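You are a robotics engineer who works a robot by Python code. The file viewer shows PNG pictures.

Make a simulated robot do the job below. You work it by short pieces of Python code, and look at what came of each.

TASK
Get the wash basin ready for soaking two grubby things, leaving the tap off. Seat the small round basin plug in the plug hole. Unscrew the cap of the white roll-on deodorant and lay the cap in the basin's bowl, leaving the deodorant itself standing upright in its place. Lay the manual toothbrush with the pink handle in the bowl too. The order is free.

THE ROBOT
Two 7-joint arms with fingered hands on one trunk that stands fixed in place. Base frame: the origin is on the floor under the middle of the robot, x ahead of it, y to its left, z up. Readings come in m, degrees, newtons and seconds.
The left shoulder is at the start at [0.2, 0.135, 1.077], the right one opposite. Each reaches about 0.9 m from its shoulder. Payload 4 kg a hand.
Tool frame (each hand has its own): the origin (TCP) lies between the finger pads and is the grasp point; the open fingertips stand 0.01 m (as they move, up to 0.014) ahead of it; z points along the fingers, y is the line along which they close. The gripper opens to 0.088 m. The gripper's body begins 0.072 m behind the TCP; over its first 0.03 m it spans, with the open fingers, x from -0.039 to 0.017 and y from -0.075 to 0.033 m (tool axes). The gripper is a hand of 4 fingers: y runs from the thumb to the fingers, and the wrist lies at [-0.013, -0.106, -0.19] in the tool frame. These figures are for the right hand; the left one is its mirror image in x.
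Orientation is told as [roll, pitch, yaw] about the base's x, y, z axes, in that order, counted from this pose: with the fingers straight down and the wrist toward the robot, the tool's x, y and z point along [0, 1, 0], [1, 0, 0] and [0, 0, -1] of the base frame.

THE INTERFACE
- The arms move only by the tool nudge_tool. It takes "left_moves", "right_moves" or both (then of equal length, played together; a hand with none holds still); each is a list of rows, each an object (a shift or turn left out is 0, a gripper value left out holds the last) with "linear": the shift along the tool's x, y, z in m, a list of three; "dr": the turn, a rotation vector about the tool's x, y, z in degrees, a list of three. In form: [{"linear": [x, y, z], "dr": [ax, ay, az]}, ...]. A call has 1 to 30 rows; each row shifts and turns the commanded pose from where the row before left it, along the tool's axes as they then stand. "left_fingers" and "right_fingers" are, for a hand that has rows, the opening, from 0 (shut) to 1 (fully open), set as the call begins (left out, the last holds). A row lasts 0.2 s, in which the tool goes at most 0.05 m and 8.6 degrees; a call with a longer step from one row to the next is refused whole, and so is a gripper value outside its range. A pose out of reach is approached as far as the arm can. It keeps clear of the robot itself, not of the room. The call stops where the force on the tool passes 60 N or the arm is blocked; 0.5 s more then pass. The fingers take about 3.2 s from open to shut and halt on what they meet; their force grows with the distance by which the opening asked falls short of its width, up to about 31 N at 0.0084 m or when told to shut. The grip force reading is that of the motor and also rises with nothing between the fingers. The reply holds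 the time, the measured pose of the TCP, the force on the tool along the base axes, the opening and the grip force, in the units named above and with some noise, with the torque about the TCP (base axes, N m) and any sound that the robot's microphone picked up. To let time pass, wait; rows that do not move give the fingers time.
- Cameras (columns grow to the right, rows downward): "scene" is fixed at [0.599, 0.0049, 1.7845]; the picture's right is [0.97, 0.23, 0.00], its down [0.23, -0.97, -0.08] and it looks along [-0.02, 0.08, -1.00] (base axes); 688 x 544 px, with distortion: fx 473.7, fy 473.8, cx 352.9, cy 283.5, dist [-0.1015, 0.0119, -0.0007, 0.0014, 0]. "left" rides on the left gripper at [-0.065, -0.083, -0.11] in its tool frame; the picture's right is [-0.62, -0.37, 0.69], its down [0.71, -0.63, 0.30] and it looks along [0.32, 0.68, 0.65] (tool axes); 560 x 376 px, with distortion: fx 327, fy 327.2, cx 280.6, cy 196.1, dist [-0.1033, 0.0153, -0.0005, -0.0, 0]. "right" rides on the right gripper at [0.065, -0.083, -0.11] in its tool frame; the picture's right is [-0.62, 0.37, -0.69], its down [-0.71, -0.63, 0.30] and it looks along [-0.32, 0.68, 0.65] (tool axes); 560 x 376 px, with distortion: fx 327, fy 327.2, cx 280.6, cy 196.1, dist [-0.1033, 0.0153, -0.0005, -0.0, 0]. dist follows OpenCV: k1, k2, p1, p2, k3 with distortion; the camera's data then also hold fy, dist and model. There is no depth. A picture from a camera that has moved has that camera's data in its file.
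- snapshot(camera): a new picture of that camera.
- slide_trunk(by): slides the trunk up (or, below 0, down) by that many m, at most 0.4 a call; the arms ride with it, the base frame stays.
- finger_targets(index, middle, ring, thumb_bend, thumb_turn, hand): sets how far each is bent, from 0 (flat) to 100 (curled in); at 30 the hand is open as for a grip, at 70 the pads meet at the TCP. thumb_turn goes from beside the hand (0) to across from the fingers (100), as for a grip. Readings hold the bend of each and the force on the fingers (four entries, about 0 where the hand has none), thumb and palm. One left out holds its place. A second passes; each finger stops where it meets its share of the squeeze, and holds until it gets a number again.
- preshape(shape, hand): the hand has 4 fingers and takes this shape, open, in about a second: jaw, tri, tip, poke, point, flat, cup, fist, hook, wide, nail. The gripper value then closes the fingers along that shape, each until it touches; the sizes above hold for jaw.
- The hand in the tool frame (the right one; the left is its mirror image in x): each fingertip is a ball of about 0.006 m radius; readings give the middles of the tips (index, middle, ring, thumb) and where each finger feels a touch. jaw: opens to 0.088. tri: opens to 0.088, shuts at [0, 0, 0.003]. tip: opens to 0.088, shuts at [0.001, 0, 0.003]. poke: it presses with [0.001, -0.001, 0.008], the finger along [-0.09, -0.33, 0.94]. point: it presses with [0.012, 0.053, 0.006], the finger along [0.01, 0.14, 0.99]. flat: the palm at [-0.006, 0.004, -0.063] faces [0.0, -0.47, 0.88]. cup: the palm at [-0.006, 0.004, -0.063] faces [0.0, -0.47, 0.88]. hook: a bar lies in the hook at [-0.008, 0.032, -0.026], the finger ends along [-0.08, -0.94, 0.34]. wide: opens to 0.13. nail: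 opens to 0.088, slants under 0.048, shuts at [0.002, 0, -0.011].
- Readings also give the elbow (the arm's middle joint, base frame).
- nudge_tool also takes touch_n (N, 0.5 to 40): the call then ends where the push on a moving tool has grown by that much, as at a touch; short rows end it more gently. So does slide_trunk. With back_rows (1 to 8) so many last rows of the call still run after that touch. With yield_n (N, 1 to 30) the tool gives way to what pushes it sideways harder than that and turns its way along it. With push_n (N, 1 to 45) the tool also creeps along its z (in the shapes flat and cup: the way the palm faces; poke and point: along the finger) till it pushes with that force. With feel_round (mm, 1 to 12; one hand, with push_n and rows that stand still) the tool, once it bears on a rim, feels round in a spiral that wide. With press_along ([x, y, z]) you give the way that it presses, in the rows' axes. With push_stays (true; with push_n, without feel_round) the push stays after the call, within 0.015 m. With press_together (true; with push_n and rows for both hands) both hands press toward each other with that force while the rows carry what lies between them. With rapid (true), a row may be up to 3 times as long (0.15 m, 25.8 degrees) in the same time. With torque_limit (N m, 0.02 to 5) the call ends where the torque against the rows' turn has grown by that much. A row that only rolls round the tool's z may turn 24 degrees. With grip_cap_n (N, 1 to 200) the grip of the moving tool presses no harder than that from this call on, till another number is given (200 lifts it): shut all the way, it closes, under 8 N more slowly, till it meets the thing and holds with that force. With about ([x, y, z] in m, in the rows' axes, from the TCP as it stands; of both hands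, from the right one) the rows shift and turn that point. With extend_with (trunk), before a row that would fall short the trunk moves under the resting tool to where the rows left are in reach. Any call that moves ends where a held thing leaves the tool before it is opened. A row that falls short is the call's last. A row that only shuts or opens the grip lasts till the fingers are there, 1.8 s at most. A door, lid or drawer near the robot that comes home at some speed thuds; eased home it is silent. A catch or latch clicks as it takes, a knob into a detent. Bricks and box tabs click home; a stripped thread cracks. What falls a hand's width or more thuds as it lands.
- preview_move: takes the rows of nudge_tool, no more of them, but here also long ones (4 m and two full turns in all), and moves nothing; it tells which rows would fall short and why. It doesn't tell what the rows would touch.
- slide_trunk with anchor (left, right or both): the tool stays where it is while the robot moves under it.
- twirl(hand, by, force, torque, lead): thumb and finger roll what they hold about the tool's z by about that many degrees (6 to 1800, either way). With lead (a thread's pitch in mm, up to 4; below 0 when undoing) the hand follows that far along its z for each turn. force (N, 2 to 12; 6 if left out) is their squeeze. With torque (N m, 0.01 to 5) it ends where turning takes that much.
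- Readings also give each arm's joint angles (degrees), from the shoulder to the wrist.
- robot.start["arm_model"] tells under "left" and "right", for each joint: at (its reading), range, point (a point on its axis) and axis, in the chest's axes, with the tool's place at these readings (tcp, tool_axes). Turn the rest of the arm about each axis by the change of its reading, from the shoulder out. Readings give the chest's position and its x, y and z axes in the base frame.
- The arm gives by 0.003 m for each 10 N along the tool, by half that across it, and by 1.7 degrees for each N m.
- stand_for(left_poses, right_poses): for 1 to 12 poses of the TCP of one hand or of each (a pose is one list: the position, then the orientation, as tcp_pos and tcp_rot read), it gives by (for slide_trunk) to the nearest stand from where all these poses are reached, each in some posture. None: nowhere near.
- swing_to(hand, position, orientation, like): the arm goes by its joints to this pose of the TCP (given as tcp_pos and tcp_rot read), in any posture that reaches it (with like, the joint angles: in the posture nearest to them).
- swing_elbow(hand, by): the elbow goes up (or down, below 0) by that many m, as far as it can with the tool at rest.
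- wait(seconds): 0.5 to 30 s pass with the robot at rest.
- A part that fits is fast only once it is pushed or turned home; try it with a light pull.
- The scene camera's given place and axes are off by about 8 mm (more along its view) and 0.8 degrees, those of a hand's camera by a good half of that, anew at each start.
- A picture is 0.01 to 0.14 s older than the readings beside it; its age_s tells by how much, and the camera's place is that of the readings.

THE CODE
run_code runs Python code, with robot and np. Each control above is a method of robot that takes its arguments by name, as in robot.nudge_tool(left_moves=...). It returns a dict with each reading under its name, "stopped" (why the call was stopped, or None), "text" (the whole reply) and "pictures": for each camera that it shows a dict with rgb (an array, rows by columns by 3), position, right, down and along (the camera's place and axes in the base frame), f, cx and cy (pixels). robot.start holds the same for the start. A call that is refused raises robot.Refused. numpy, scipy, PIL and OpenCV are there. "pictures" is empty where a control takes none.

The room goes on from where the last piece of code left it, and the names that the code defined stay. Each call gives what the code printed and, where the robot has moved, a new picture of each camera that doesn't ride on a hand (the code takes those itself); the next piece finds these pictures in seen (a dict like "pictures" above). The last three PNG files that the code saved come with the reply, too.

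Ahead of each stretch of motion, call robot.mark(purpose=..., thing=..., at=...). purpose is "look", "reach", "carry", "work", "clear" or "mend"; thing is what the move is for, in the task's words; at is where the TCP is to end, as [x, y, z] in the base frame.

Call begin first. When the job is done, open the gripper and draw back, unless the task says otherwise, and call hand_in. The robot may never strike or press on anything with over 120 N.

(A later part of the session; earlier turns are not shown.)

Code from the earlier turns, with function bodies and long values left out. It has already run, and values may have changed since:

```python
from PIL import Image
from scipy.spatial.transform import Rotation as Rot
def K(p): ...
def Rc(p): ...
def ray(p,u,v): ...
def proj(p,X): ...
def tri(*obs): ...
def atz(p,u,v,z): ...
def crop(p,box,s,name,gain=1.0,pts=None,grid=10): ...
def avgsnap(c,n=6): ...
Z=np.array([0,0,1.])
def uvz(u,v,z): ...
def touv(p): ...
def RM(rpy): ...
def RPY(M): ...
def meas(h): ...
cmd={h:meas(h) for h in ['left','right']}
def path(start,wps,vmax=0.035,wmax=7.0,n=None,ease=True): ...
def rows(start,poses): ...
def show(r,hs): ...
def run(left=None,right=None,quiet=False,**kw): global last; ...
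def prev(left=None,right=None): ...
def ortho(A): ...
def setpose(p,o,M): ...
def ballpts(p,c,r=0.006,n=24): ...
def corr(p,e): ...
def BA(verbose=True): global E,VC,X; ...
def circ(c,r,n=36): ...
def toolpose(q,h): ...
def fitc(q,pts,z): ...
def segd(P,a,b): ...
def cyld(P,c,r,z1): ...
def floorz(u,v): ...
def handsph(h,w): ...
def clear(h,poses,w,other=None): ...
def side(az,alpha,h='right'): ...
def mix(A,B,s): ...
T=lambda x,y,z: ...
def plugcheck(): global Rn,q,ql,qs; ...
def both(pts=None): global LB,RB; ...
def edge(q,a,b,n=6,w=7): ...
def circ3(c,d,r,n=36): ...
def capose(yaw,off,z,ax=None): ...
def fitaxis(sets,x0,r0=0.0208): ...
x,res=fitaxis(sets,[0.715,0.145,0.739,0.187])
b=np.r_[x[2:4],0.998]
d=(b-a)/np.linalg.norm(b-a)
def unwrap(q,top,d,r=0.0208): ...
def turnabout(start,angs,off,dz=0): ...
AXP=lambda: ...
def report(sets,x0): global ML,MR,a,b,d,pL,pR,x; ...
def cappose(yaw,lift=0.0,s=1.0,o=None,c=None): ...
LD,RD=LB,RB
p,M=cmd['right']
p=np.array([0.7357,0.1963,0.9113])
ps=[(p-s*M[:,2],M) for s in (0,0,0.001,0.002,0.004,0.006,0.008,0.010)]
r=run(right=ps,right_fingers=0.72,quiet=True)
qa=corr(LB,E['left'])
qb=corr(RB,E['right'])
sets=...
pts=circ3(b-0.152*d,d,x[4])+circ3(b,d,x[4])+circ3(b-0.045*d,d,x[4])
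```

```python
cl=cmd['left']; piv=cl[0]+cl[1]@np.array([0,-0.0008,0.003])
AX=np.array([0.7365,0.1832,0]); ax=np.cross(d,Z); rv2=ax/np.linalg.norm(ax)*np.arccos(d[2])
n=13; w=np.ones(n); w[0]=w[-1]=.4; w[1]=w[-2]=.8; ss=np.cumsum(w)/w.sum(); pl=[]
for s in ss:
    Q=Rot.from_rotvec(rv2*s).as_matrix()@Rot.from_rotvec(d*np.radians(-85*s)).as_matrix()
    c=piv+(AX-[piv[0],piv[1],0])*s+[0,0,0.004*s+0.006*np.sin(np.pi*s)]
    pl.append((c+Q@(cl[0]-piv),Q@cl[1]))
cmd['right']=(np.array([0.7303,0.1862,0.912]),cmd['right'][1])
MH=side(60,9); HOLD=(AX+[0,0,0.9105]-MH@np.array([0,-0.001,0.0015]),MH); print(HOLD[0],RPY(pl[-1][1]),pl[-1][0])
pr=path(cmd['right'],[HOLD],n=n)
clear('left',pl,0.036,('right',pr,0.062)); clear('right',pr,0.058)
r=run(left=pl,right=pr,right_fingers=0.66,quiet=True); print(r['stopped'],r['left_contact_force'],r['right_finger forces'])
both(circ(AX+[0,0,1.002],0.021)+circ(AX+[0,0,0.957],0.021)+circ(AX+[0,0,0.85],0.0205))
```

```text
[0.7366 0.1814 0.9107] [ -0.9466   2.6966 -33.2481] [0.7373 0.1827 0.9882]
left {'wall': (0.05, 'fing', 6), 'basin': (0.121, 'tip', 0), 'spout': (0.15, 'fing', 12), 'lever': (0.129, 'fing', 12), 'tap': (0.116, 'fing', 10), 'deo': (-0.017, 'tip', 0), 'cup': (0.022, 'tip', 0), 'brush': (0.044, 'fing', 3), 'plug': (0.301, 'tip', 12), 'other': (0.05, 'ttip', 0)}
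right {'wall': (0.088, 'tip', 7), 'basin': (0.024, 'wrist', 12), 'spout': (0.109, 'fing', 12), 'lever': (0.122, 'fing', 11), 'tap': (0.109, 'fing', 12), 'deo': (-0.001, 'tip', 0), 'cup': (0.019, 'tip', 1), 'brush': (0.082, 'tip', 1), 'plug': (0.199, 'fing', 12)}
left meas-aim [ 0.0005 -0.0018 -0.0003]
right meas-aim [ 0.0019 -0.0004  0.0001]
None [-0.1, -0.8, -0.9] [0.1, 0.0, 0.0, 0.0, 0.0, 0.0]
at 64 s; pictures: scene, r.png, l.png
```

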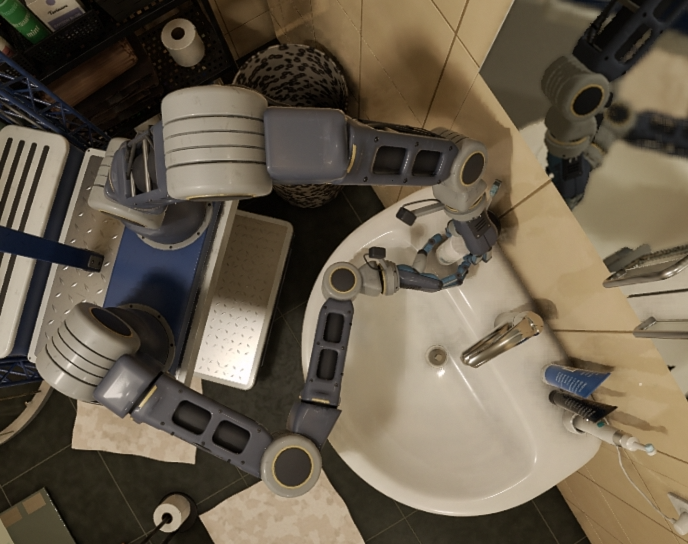

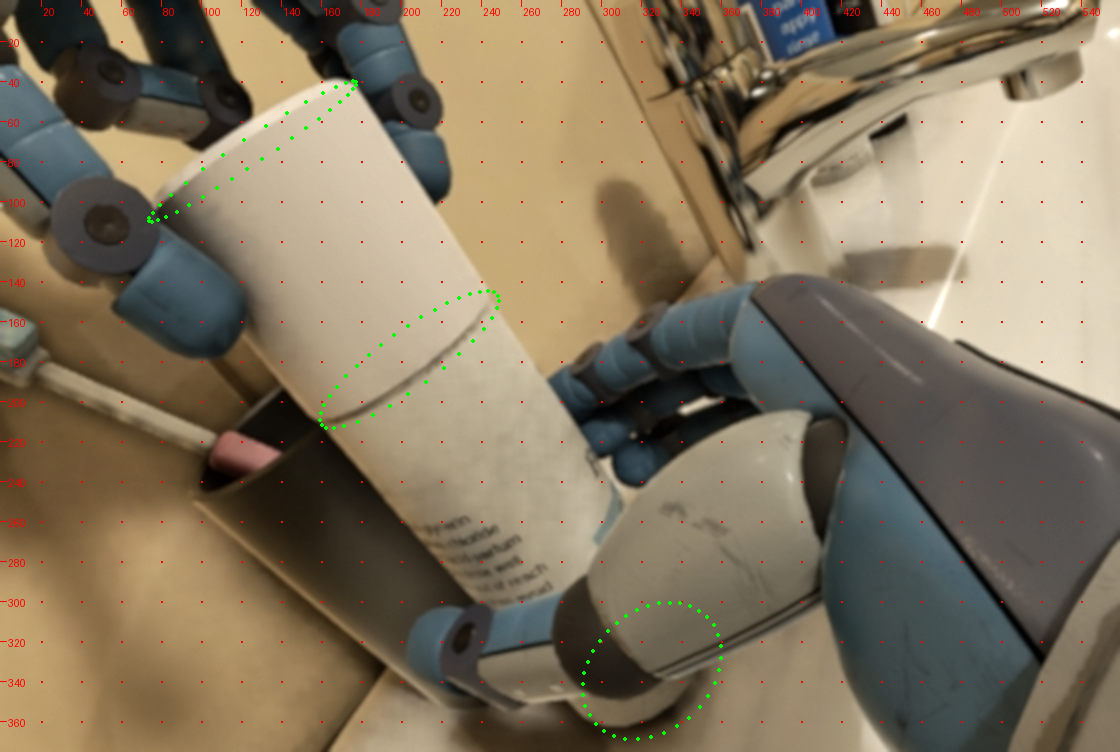

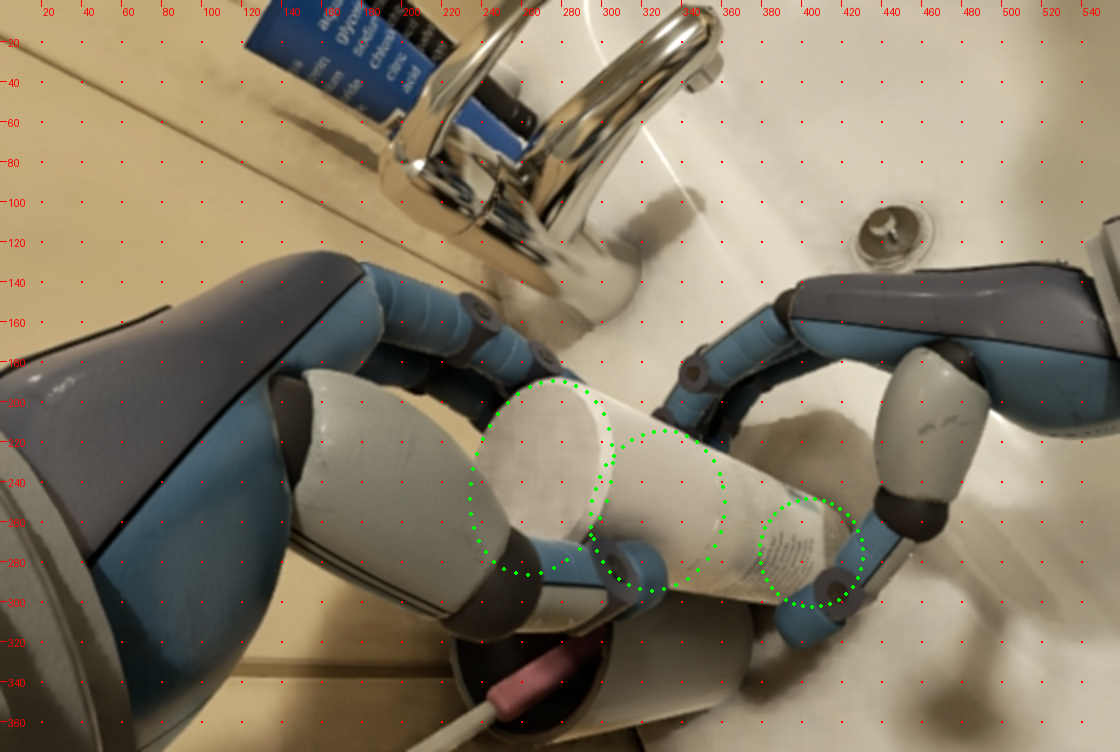

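```python
qa=corr(LB,E['left']); qb=corr(RB,E['right'])
sets=[(qb,edge(qb,(128,171),(235,297),8,4)),(qb,edge(qb,(218,107),(272,183),6,4)),(qb,edge(qb,(278,193),(295,219),3,3)),(qa,edge(qa,(295,192),(400,246),8,4)),(qa,edge(qa,(338,295),(385,300),4,3))]
report(sets,[0.737,0.183,0.737,0.183])
Image.fromarray(np.vstack([unwrap(VC['RA'],X['cap'],Z),unwrap(qb,b+0.005*d,d)])).save('s.png')
assert d[2]>np.cos(np.radians(2))
p,M=cmd['left']
r=run(left=[(p-[0,0,z],M) for z in np.arange(0.002,0.0135,0.0015)],touch_n=2.5)
```

```text
[0.7354 0.1841 0.7324 0.1822 0.0202] [ 0.0002  0.0002 -0.     -0.0003 -0.0002 -0.0001  0.0001  0.0002  0.0002  0.0002  0.0002 -0.0004 -0.0005 -0.0005 -0.0001  0.     -0.0001 -0.0002  0.0002
  0.0001  0.0001 -0.0003 -0.     -0.0001  0.0001 -0.0006 -0.0005 -0.0001 -0.     -0.0019]
tilt 1.3657683411748813 [-0.0204 -0.0123  0.9997] az -148.98319436461378
in right: dir [ 0.9833 -0.0112 -0.1814] at x=0 [ 0.     -0.0029 -0.0012]
in left: dir [-0.0396 -0.0585 -0.9975] at z=.003 [-0.0028 -0.0043  0.003 ]
left [0.7379 0.1823 0.9871] [0.7373 0.1827 0.9882] right [0.7372 0.1828 0.9122] [0.7366 0.1814 0.9107]
left meas-aim [-0.     -0.001   0.0094]
t 65.5 stopped: stopped in row 5 (left hand): the force on the tool changed by as much as was asked; the commanded pose now lies on the row's line, as far along as the tool got
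  left tcp_pos [0.7373, 0.1817, 0.9851]
  left tcp_rot [-1.0, 2.7, -33.3]
  left contact_force [1.0, -0.4, 0.7]
  left ft_torque [-0.02, 0.0, 0.05]
  left width 0.0325
  left grip_force 19.7
  left bend [55.0, 55.0, 100.0, 60.0, 100.0]
  left finger forces [9.7, 9.2, 0.1, 0.1, 17.3, 0.0]
  left fingertips [[-0.0083, 0.021, 0.0024], [0.0068, 0.0226, 0.0029], [0.0205, -0.0038, -0.0548], [0.0031, -0.0263, 0.0018]]
  left joint angles [-3.6, 32.8, -23.3, 101.8, 64.7, 42.1, -95.3]
  left elbow [0.4201, 0.1357, 1.3624]
  | left_touch: [[-0.0063, 0.0197, 0.0022], [0.0059, 0.0199, 0.0028], -, [0.0017, -0.0212, 0.0014]]
  | left joints allow a turn about the tool's z of: [140.0, -200.0]
  | trunk travel left (down, up): [-0.534, 0.236]
  | chest position: [0.2018, -0.0002, 1.079]
  | stopped in row 5 (left hand): the force on the tool changed by as much as was asked; the commanded pose now lies on the row's line, as far along as the tool got
at 66 s; pictures: scene, s.png
```

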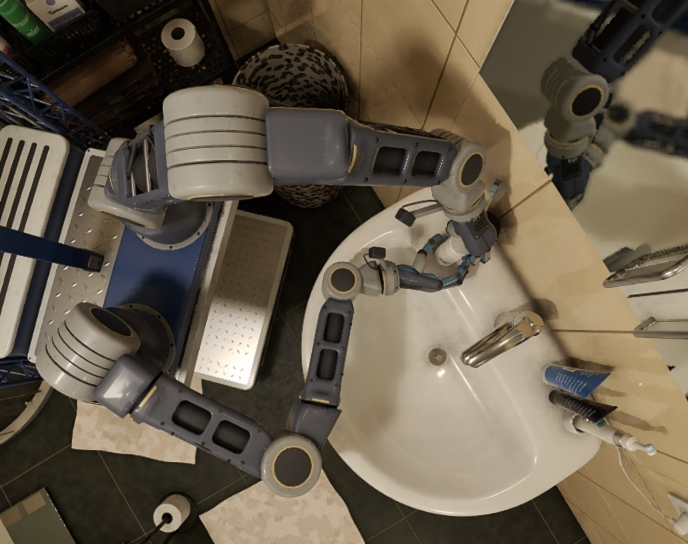

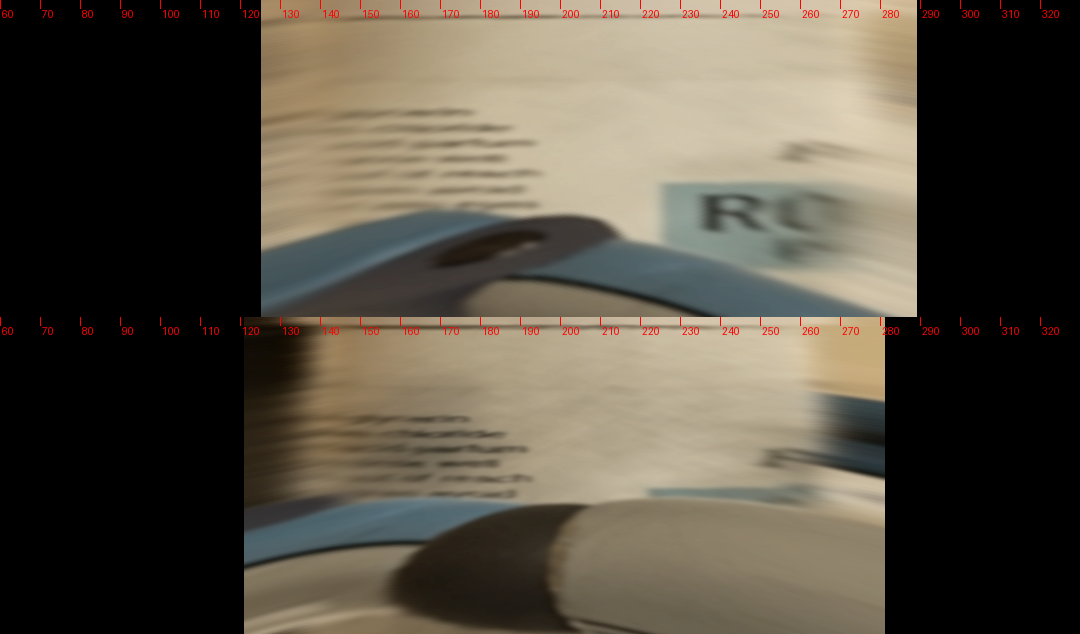

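```python
robot.mark(purpose='work',thing='cap of the roll-on deodorant',at=[0.737,0.183,0.986])
cmd['left']=(np.array([0.7375,0.182,0.9845]),pl[-1][1])
p,M=cmd['right']; g=(p-0.002*M[:,2]-0.001*M[:,1],M)
r=run(right=[g,g,g,g,g,g],right_fingers=0.0,grip_cap_n=14,quiet=True); show(r,['left','right'])
n=19; w=np.ones(n); w[0]=w[-1]=.4; w[1]=w[-2]=.8; angs=np.cumsum(w)/w.sum()*145
ps=turnabout(cmd['left'],angs,[0,-0.001],0.003)
clear('left',ps,0.036,('right',[cmd['right']],0.036)); pv=prev(left=ps)
both(circ(AX+[0,0,0.999],0.021)+circ(AX+[0,0,0.954],0.021)+circ(AX+[0,0,0.847],0.0205))
```

```text
right meas-aim [0.0005 0.0016 0.0001]
t 67.2 stopped: None
  left tcp_pos [0.7373, 0.1817, 0.9852]
  left tcp_rot [-1.0, 2.8, -33.3]
  left contact_force [-0.4, -0.8, 1.4]
  left ft_torque [0.04, 0.04, 0.0]
  left width 0.0326
  left grip_force 20.4
  left bend [55.0, 55.0, 100.0, 56.0, 100.0]
  left finger forces [10.4, 8.3, 0.0, 0.0, 17.4, 0.0]
  left fingertips [[-0.0083, 0.021, 0.0024], [0.0072, 0.0217, 0.0035], [0.0205, -0.0038, -0.0548], [0.0008, -0.0266, 0.0022]]
  left joint angles [-3.6, 32.8, -23.3, 101.8, 64.6, 42.1, -95.2]
  left elbow [0.4201, 0.1357, 1.3624]
  right tcp_pos [0.7353, 0.1818, 0.9111]
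  right tcp_rot [80.8, 0.1, -29.9]
  right contact_force [-1.3, -1.2, 0.1]
  right ft_torque [-0.04, -0.02, 0.03]
  right width 0.0361
  right grip_force 14.3
  right bend [54.0, 54.0, 55.0, 55.0, 100.0]
  right finger forces [6.8, 3.5, 1.9, 0.0, 12.5, 0.0]
  right fingertips [[0.0045, 0.0232, 0.0034], [-0.009, 0.0238, 0.0036], [-0.0224, 0.0226, -0.0009], [0.0001, -0.0263, 0.0028]]
  right joint angles [24.2, 101.8, 73.4, 114.8, -13.6, -70.3, 2.1]
  right elbow [0.5328, -0.2434, 0.9966]
  | left_mean force: [-0.04, 0.14, 0.14]
  | left_touch: [[-0.0067, 0.0185, 0.0038], [0.0056, 0.0195, 0.0028], -, [0.0, -0.0232, 0.0014]]
  | right_mean force: [-0.12, -0.41, -0.03]
  | right_touch: [[0.005, 0.0196, 0.0026], [-0.0097, 0.0197, 0.0027], [-0.0224, 0.0194, 0.0014], [0.0, -0.0223, 0.0037]]
  | right joints allow a turn about the tool's z of: [210.0, -320.0]
  | trunk travel left (down, up): [-0.534, 0.236]
  | chest position: [0.2017, -0.0002, 1.0791]
left {'wall': (0.049, 'fing', 4), 'basin': (0.127, 'tip', 0), 'spout': (0.148, 'fing', 0), 'lever': (0.115, 'cam', 15), 'tap': (0.103, 'cam', 16), 'deo': (-0.006, 'ttip', 0), 'cup': (0.022, 'tip', 1), 'brush': (0.04, 'fing', 8), 'plug': (0.298, 'tip', 0), 'other': (0.047, 'tip', 0)}
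every row is in reach
left fingertips at the last pose, as now bent (base frame): [[0.736, 0.207, 0.982], [0.722, 0.201, 0.982], [0.717, 0.174, 1.041], [0.745, 0.159, 0.985]]
at 67 s; pictures: scene, r.png, l.png
```

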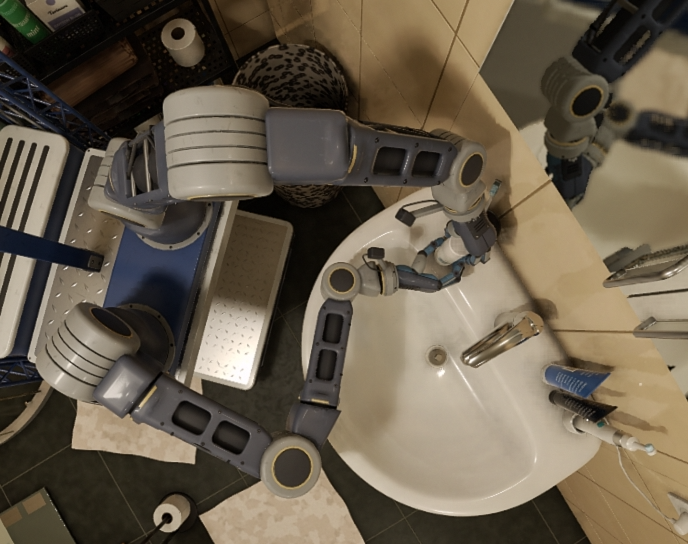

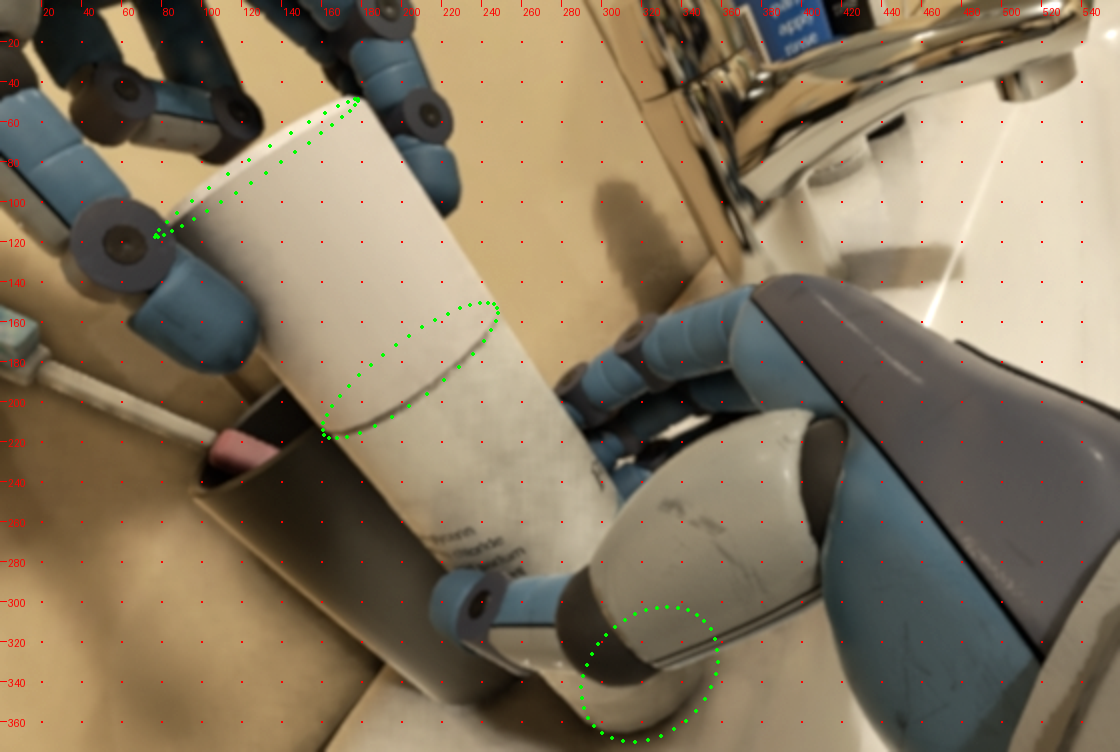

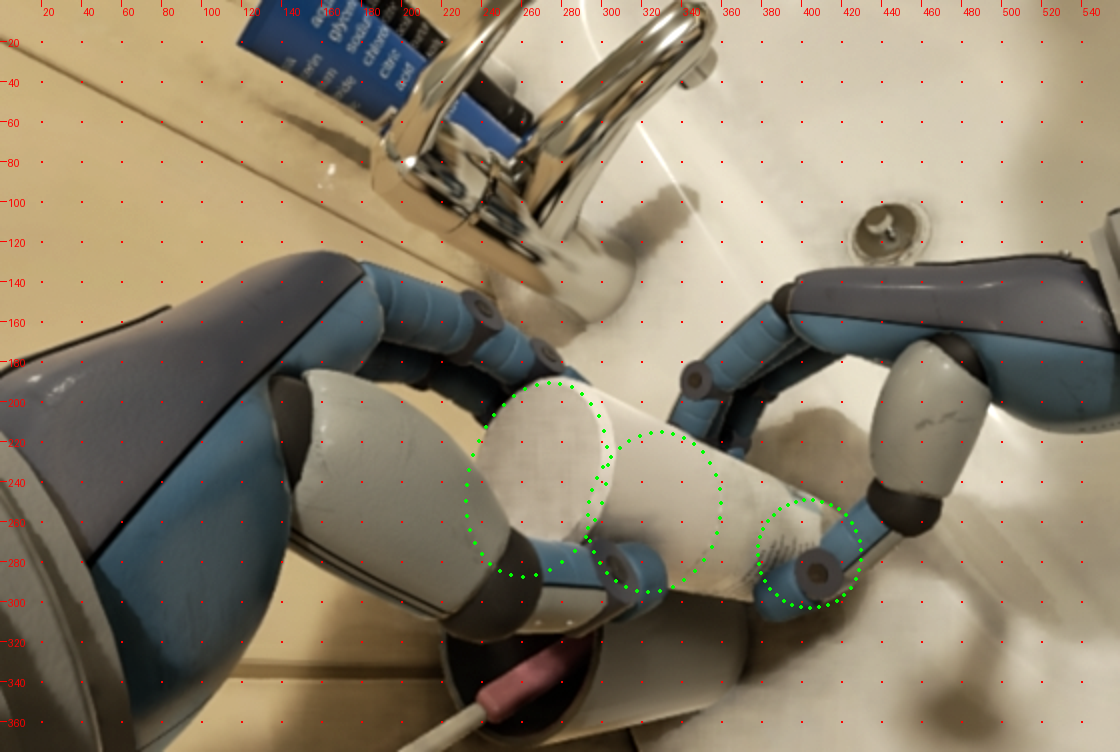

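```python
r=run(left=ps,torque_limit=0.22,quiet=True); show(r,['left','right'])
PT=lambda:circ(AX+[0,0,0.999],0.021)+circ(AX+[0,0,0.954],0.021)+circ(AX+[0,0,0.847],0.0205)
both(PT())
```

```text
left meas-aim [ 0.0004 -0.0004 -0.    ]
t 71.4 stopped: None
  left tcp_pos [0.7367, 0.1831, 0.9857]
  left tcp_rot [-0.7, 2.3, 111.6]
  left contact_force [1.1, -0.4, -0.9]
  left ft_torque [0.04, 0.04, -0.07]
  left width 0.0328
  left grip_force 20.1
  left bend [55.0, 56.0, 100.0, 55.0, 100.0]
  left finger forces [10.3, 7.5, 0.0, 0.0, 17.0, 0.0]
  left fingertips [[-0.0083, 0.021, 0.0024], [0.0072, 0.0217, 0.0035], [0.0205, -0.0038, -0.0548], [-0.0013, -0.0259, 0.0019]]
  left joint angles [-43.3, 76.3, -89.2, 80.4, 42.9, 81.9, 76.8]
  left elbow [0.4805, -0.0778, 1.1664]
  right tcp_pos [0.7357, 0.1815, 0.9112]
  right tcp_rot [80.8, 0.2, -29.9]
  right contact_force [0.8, 0.8, 0.3]
  right ft_torque [0.02, -0.03, 0.06]
  right width 0.0345
  right grip_force 14.0
  right bend [54.0, 54.0, 55.0, 54.0, 100.0]
  right finger forces [7.7, 4.1, 1.6, 0.0, 13.3, 0.1]
  right fingertips [[0.0045, 0.0232, 0.0034], [-0.009, 0.0238, 0.0036], [-0.0224, 0.0226, -0.0009], [0.0001, -0.0263, 0.0028]]
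  right joint angles [24.2, 101.8, 73.4, 114.8, -13.6, -70.2, 2.1]
  right elbow [0.5328, -0.2434, 0.9966]
  | left_touch: [[-0.0069, 0.0195, 0.0025], [0.0049, 0.018, 0.0026], -, [-0.0021, -0.0232, 0.0019]]
  | right_touch: [[0.0047, 0.0194, 0.0021], [-0.0093, 0.0203, 0.0029], [-0.0225, 0.0195, 0.0013], [-0.0009, -0.022, 0.0027]]
  | left joints allow a turn about the tool's z of: [300.0, -80.0]
  | trunk travel left (down, up): [-0.534, 0.236]
  | chest position: [0.2018, -0.0005, 1.0791]
at 71 s; pictures: scene, r.png, l.png
```

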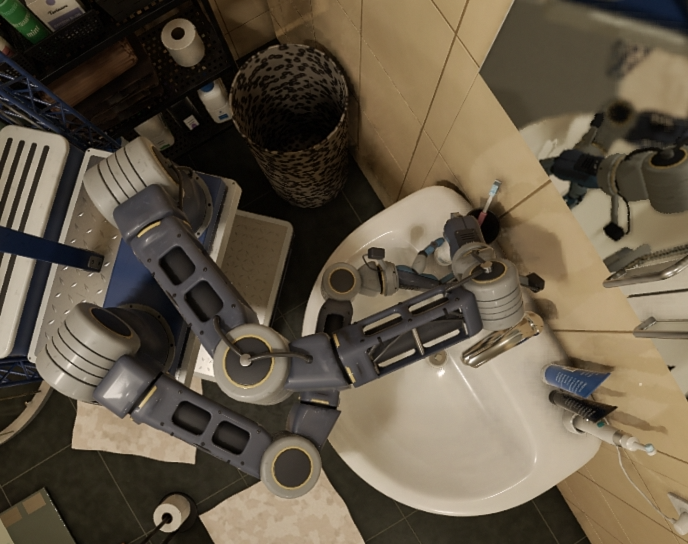

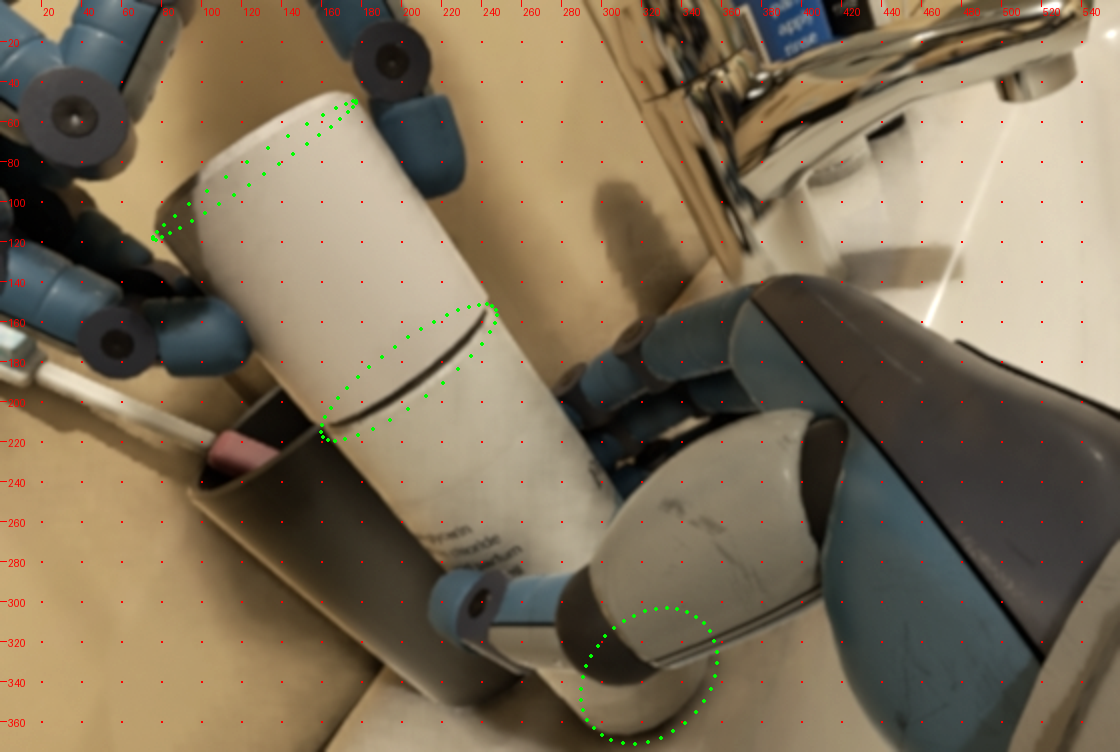

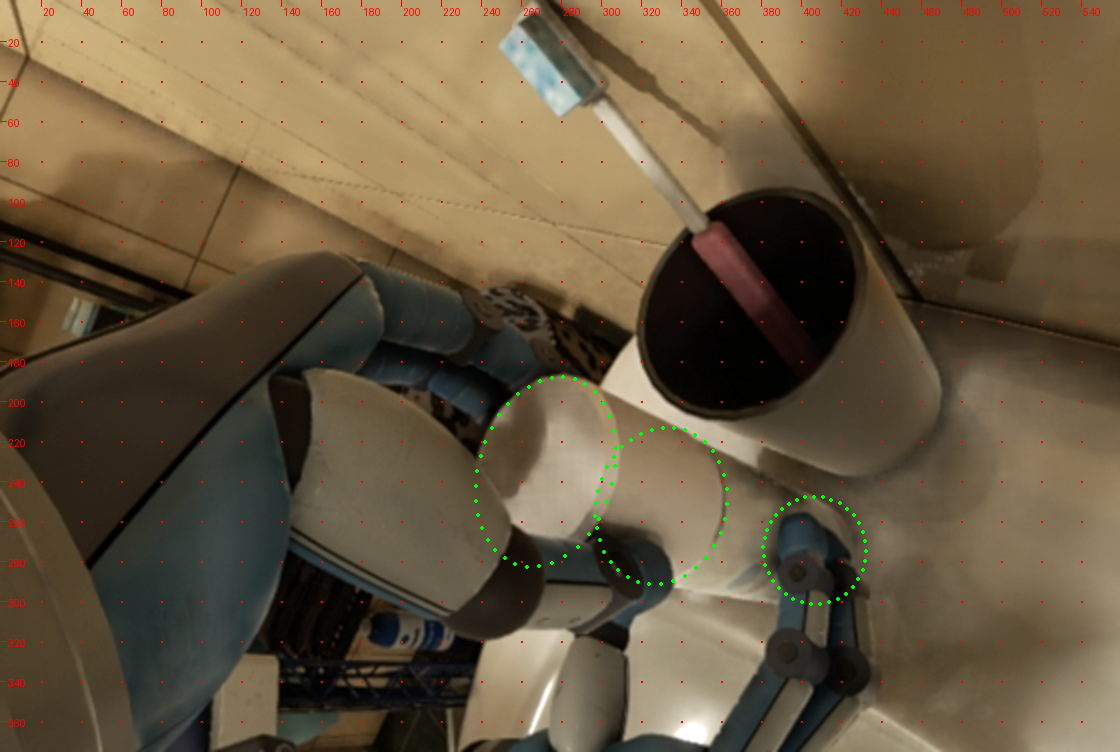

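```python
LE,RE=LB,RB
def ease(n):
    w=np.ones(n); w[0]=w[-1]=.4; w[1]=w[-2]=.8; return np.cumsum(w)/w.sum()
def restroke(y0,y1,zc):
    yaw=RPY(cmd['left'][1])[2]; c=np.array([0.7366,0.1828,zc])
    g=(c,RM([0,0,yaw-2]))
    ps=[cmd['left']]+path(cmd['left'],[g],n=2)+[(c,RM([0,0,yaw-2+(y0-yaw+2)*s])) for s in ease(12)]
    r=run(left=ps,left_fingers=0.62,quiet=True); print(r['stopped'],r['left_finger forces'],r['right_finger forces'],r['right_width'])
    assert not r['stopped']
    r=run(left=[cmd['left']]*2,left_fingers=0.0,quiet=True); print(r['left_finger forces'],r['left_touch'])
    t=np.array([r['left_fingertips'][i] for i in (0,1,3)]); oy=((t[0,1]+t[1,1])/2+0.001+t[2,1])/2; print('oy',oy)
    r=run(left=turnabout(cmd['left'],ease(20)*(y1-y0),[0,oy],0.003),torque_limit=0.22,quiet=True); show(r,['left','right'])
restroke(-38,112,0.9862)
both(PT())
```

```text
left meas-aim [0.0016 0.0007 0.0006]
None [0.0, 0.1, 0.1, 0.1, 0.1, 0.0] [7.5, 4.5, 1.4, 0.0, 13.3, 0.0] 0.0341
left meas-aim [0.0019 0.0007 0.0004]
[9.4, 6.7, 0.0, 0.0, 16.9, 0.1] [[-0.0066, 0.0193, 0.0032], [0.0056, 0.0205, 0.0031], None, [-0.0013, -0.0211, 0.0021]]
oy -0.0006999999999999992
left meas-aim [-0.0013 -0.0021  0.0008]
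t 81.9 stopped: None
  left tcp_pos [0.7345, 0.1818, 0.9882]
  left tcp_rot [0.2, -0.3, 112.0]
  left contact_force [0.2, 0.2, 0.0]
  left ft_torque [0.0, 0.0, -0.03]
  left width 0.0313
  left grip_force 20.2
  left bend [55.0, 56.0, 100.0, 55.0, 100.0]
  left finger forces [10.3, 9.5, 0.1, 0.0, 19.4, 0.0]
  left fingertips [[-0.0072, 0.0233, 0.0031], [0.0091, 0.0225, 0.003], [0.0221, -0.0047, -0.0547], [-0.0006, -0.0251, 0.002]]
  left joint angles [-43.0, 78.0, -90.7, 78.5, 42.1, 84.2, 76.9]
  left elbow [0.4818, -0.0804, 1.155]
  right tcp_pos [0.7356, 0.1816, 0.9111]
  right tcp_rot [80.9, 0.0, -29.9]
  right contact_force [0.4, -0.4, -0.2]
  right ft_torque [-0.06, 0.03, 0.01]
  right width 0.034
  right grip_force 13.7
  right bend [54.0, 54.0, 55.0, 55.0, 100.0]
  right finger forces [7.8, 4.5, 1.4, 0.0, 13.7, 0.0]
  right fingertips [[0.0041, 0.0225, 0.0039], [-0.009, 0.0231, 0.0029], [-0.0224, 0.0233, 0.0002], [0.0015, -0.026, 0.0035]]
  right joint angles [24.1, 101.8, 73.4, 114.8, -13.6, -70.3, 2.1]
  right elbow [0.5328, -0.2434, 0.9966]
  | left_touch: [[-0.0064, 0.021, 0.0026], [0.0055, 0.019, 0.0043], -, [-0.0007, -0.0211, 0.0014]]
  | right_touch: [[0.0051, 0.0194, 0.0028], [-0.0091, 0.0196, 0.0027], [-0.0215, 0.0194, 0.0012], [0.0016, -0.0222, 0.0029]]
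  | left joints allow a turn about the tool's z of: [300.0, -80.0]
  | trunk travel left (down, up): [-0.534, 0.236]
  | chest position: [0.203, -0.0006, 1.0783]
at 82 s; pictures: scene, r.png, l.png
```

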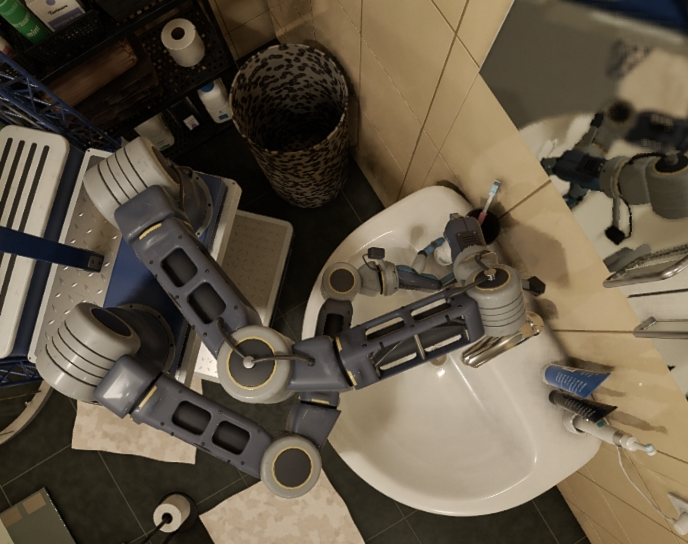

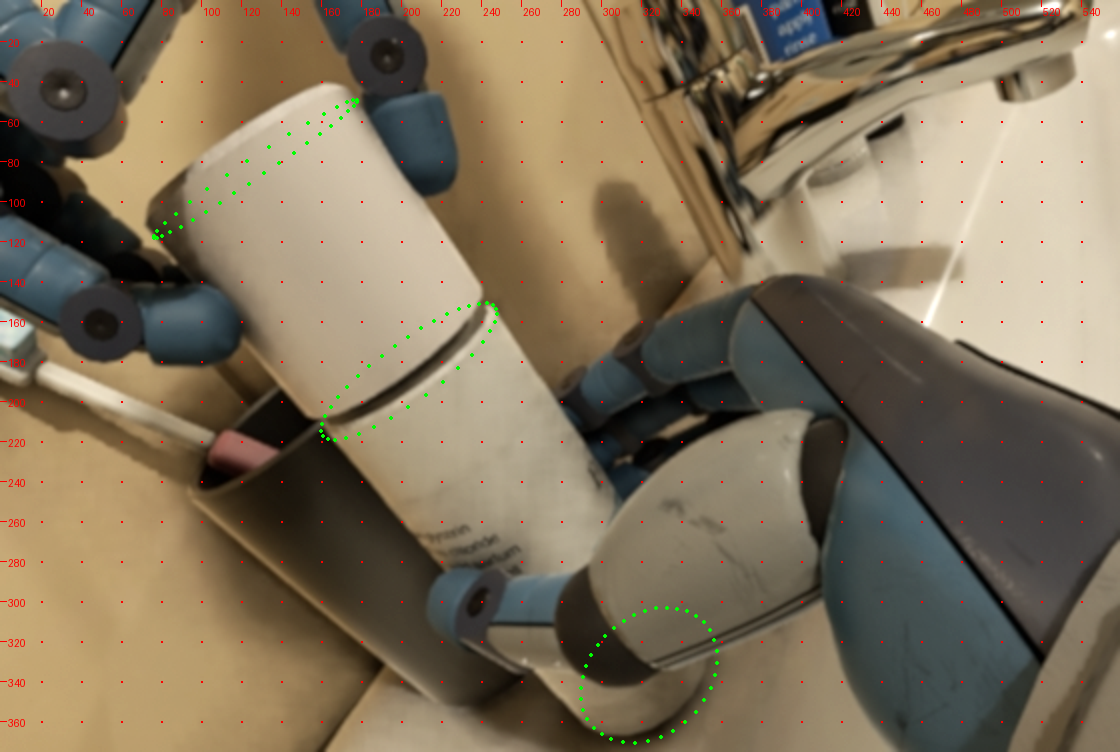

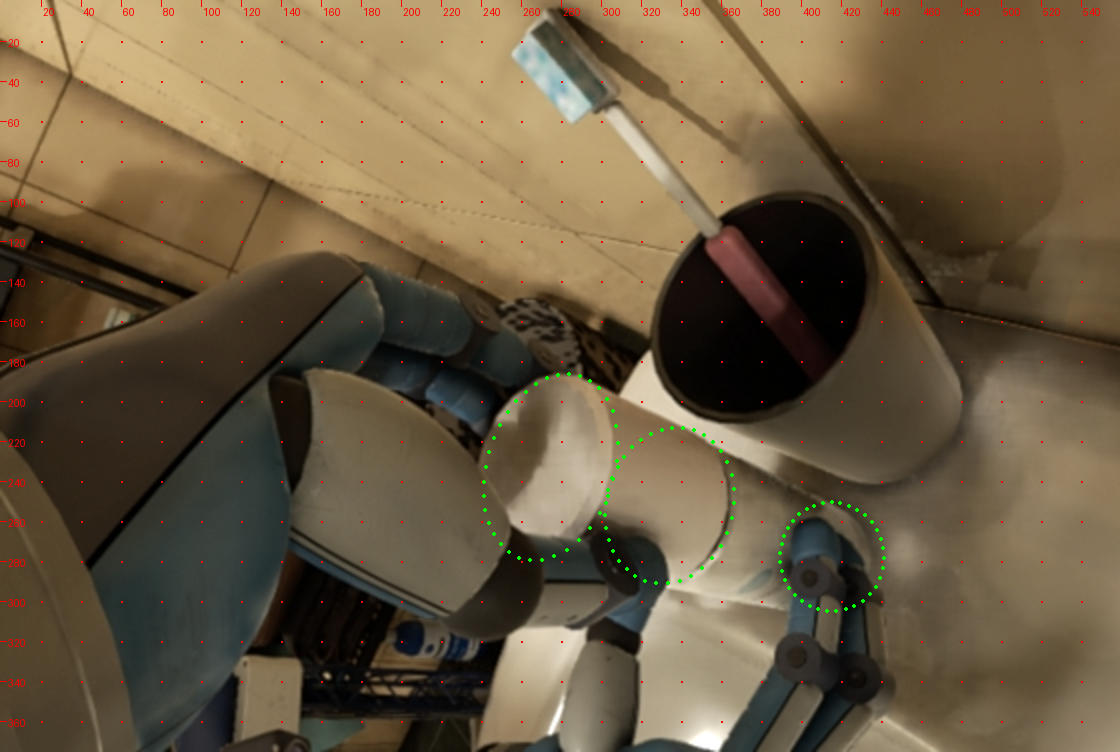

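```python
LF,RF=LB,RB
p,M=cmd['left']
r=run(left=[(p+[0,0,z],M) for z in [0.0015,0.003,0.005,0.008,0.012,0.017,0.022,0.027,0.032,0.037,0.042,0.047]],touch_n=3,quiet=True); show(r,['left','right'])
both(PT())
```

```text
left meas-aim [ 0.0014 -0.0012  0.001 ]
t 84.8 stopped: None
  left tcp_pos [0.7372, 0.1827, 1.0354]
  left tcp_rot [0.2, -0.3, 112.1]
  left contact_force [-0.2, -0.2, 0.1]
  left ft_torque [0.0, 0.02, 0.06]
  left width 0.0313
  left grip_force 19.6
  left bend [55.0, 56.0, 100.0, 55.0, 100.0]
  left finger forces [10.1, 9.9, 0.0, 0.0, 18.6, 0.1]
  left fingertips [[-0.007, 0.0218, 0.0032], [0.008, 0.0219, 0.0025], [0.0221, -0.0047, -0.0547], [-0.0006, -0.0251, 0.002]]
  left joint angles [-41.8, 73.9, -92.6, 74.7, 38.7, 88.1, 76.4]
  left elbow [0.4833, -0.0672, 1.1796]
  right tcp_pos [0.7356, 0.1814, 0.9113]
  right tcp_rot [80.9, 0.0, -29.9]
  right contact_force [0.0, 0.2, 0.6]
  right ft_torque [-0.03, -0.02, -0.01]
  right width 0.0339
  right grip_force 14.5
  right bend [54.0, 54.0, 55.0, 55.0, 100.0]
  right finger forces [7.7, 4.8, 1.5, 0.1, 14.0, 0.0]
  right fingertips [[0.0041, 0.0225, 0.0039], [-0.01, 0.0228, 0.0029], [-0.0224, 0.0233, 0.0002], [-0.0007, -0.0261, 0.0033]]
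  right joint angles [24.2, 101.8, 73.4, 114.8, -13.6, -70.3, 2.1]
  right elbow [0.5328, -0.2434, 0.9966]
  | left_touch: [[-0.0053, 0.0194, 0.0025], [0.006, 0.0182, 0.0041], -, [-0.0001, -0.0216, 0.0025]]
  | right_touch: [[0.0039, 0.0206, 0.0024], [-0.0097, 0.0196, 0.0028], [-0.0215, 0.0194, 0.0009], [0.0001, -0.0221, 0.0026]]
  | left joints allow a turn about the tool's z of: [260.0, -40.0]
  | trunk travel left (down, up): [-0.534, 0.236]
  | chest position: [0.203, -0.0006, 1.0783]
at 85 s; pictures: scene, r.png, l.png
```

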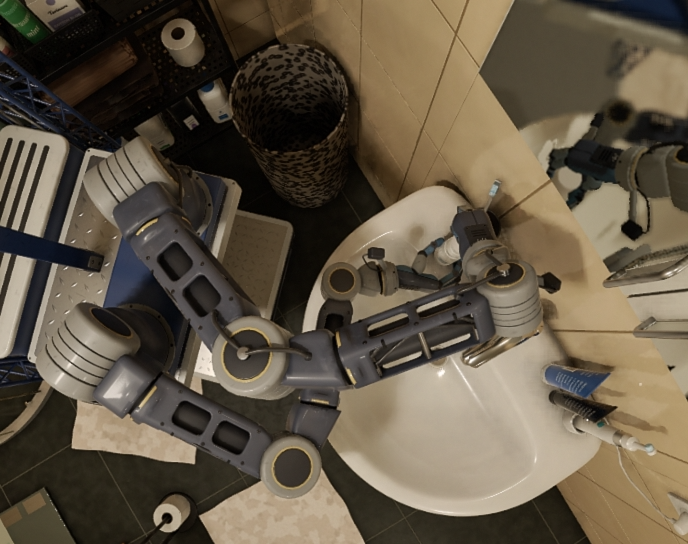

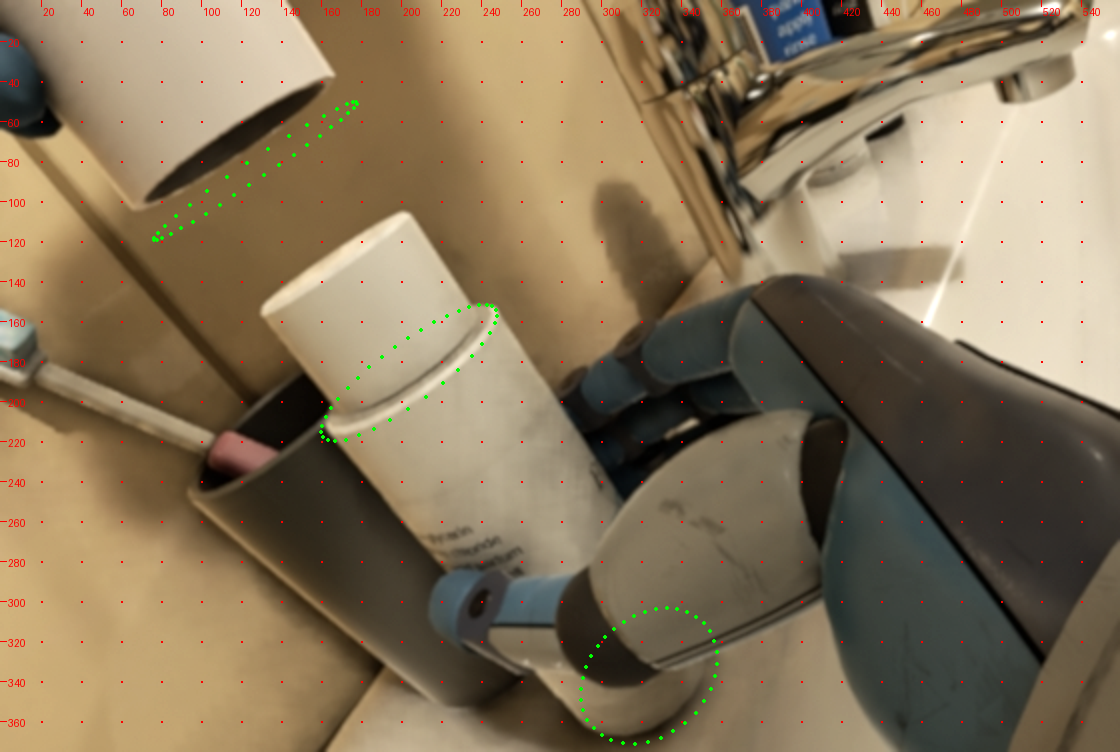

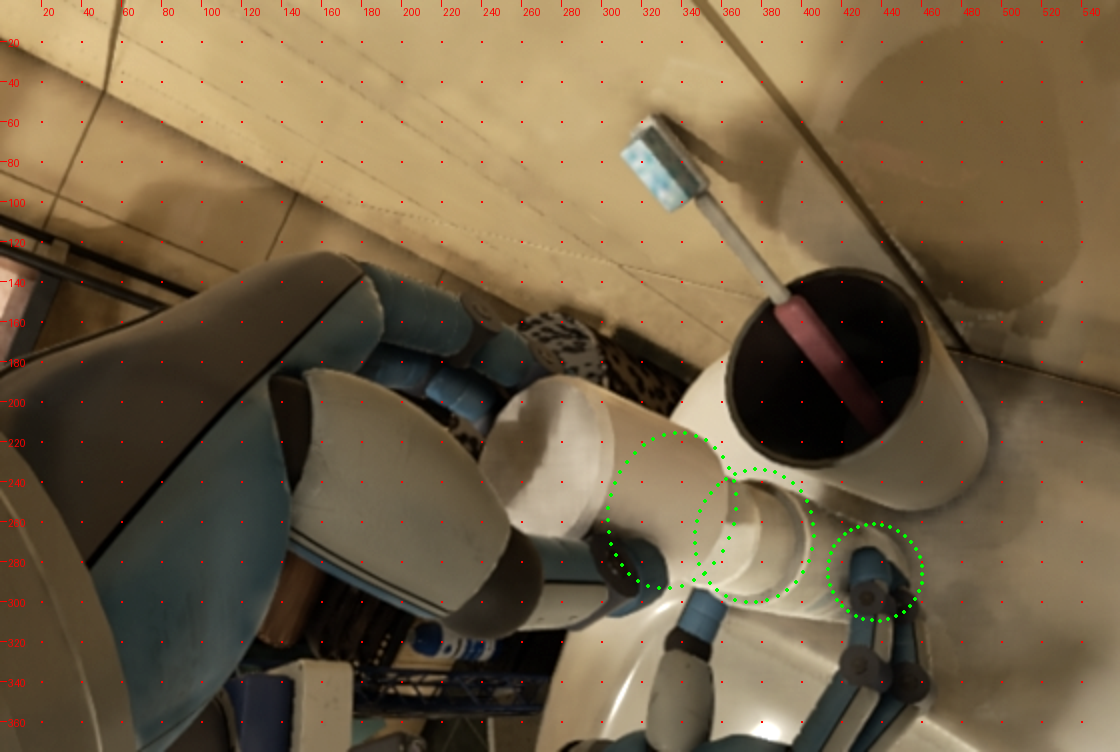

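```python
LG,RG=LB,RB; DEOTOP=0.978; DEO=np.array([0.7365,0.1835,0])
crop(corr(LG,E['left']),(290,40,480,250),5,'l.png',1.4)
crop(corr(LF,E['left']),(240,0,450,220),5,'s.png',1.4)
crop(corr(RD,E['right']),(0,120,210,260),5,'r.png',1.3)
```

```text
at 85 s; pictures: l.png, s.png, r.png
```

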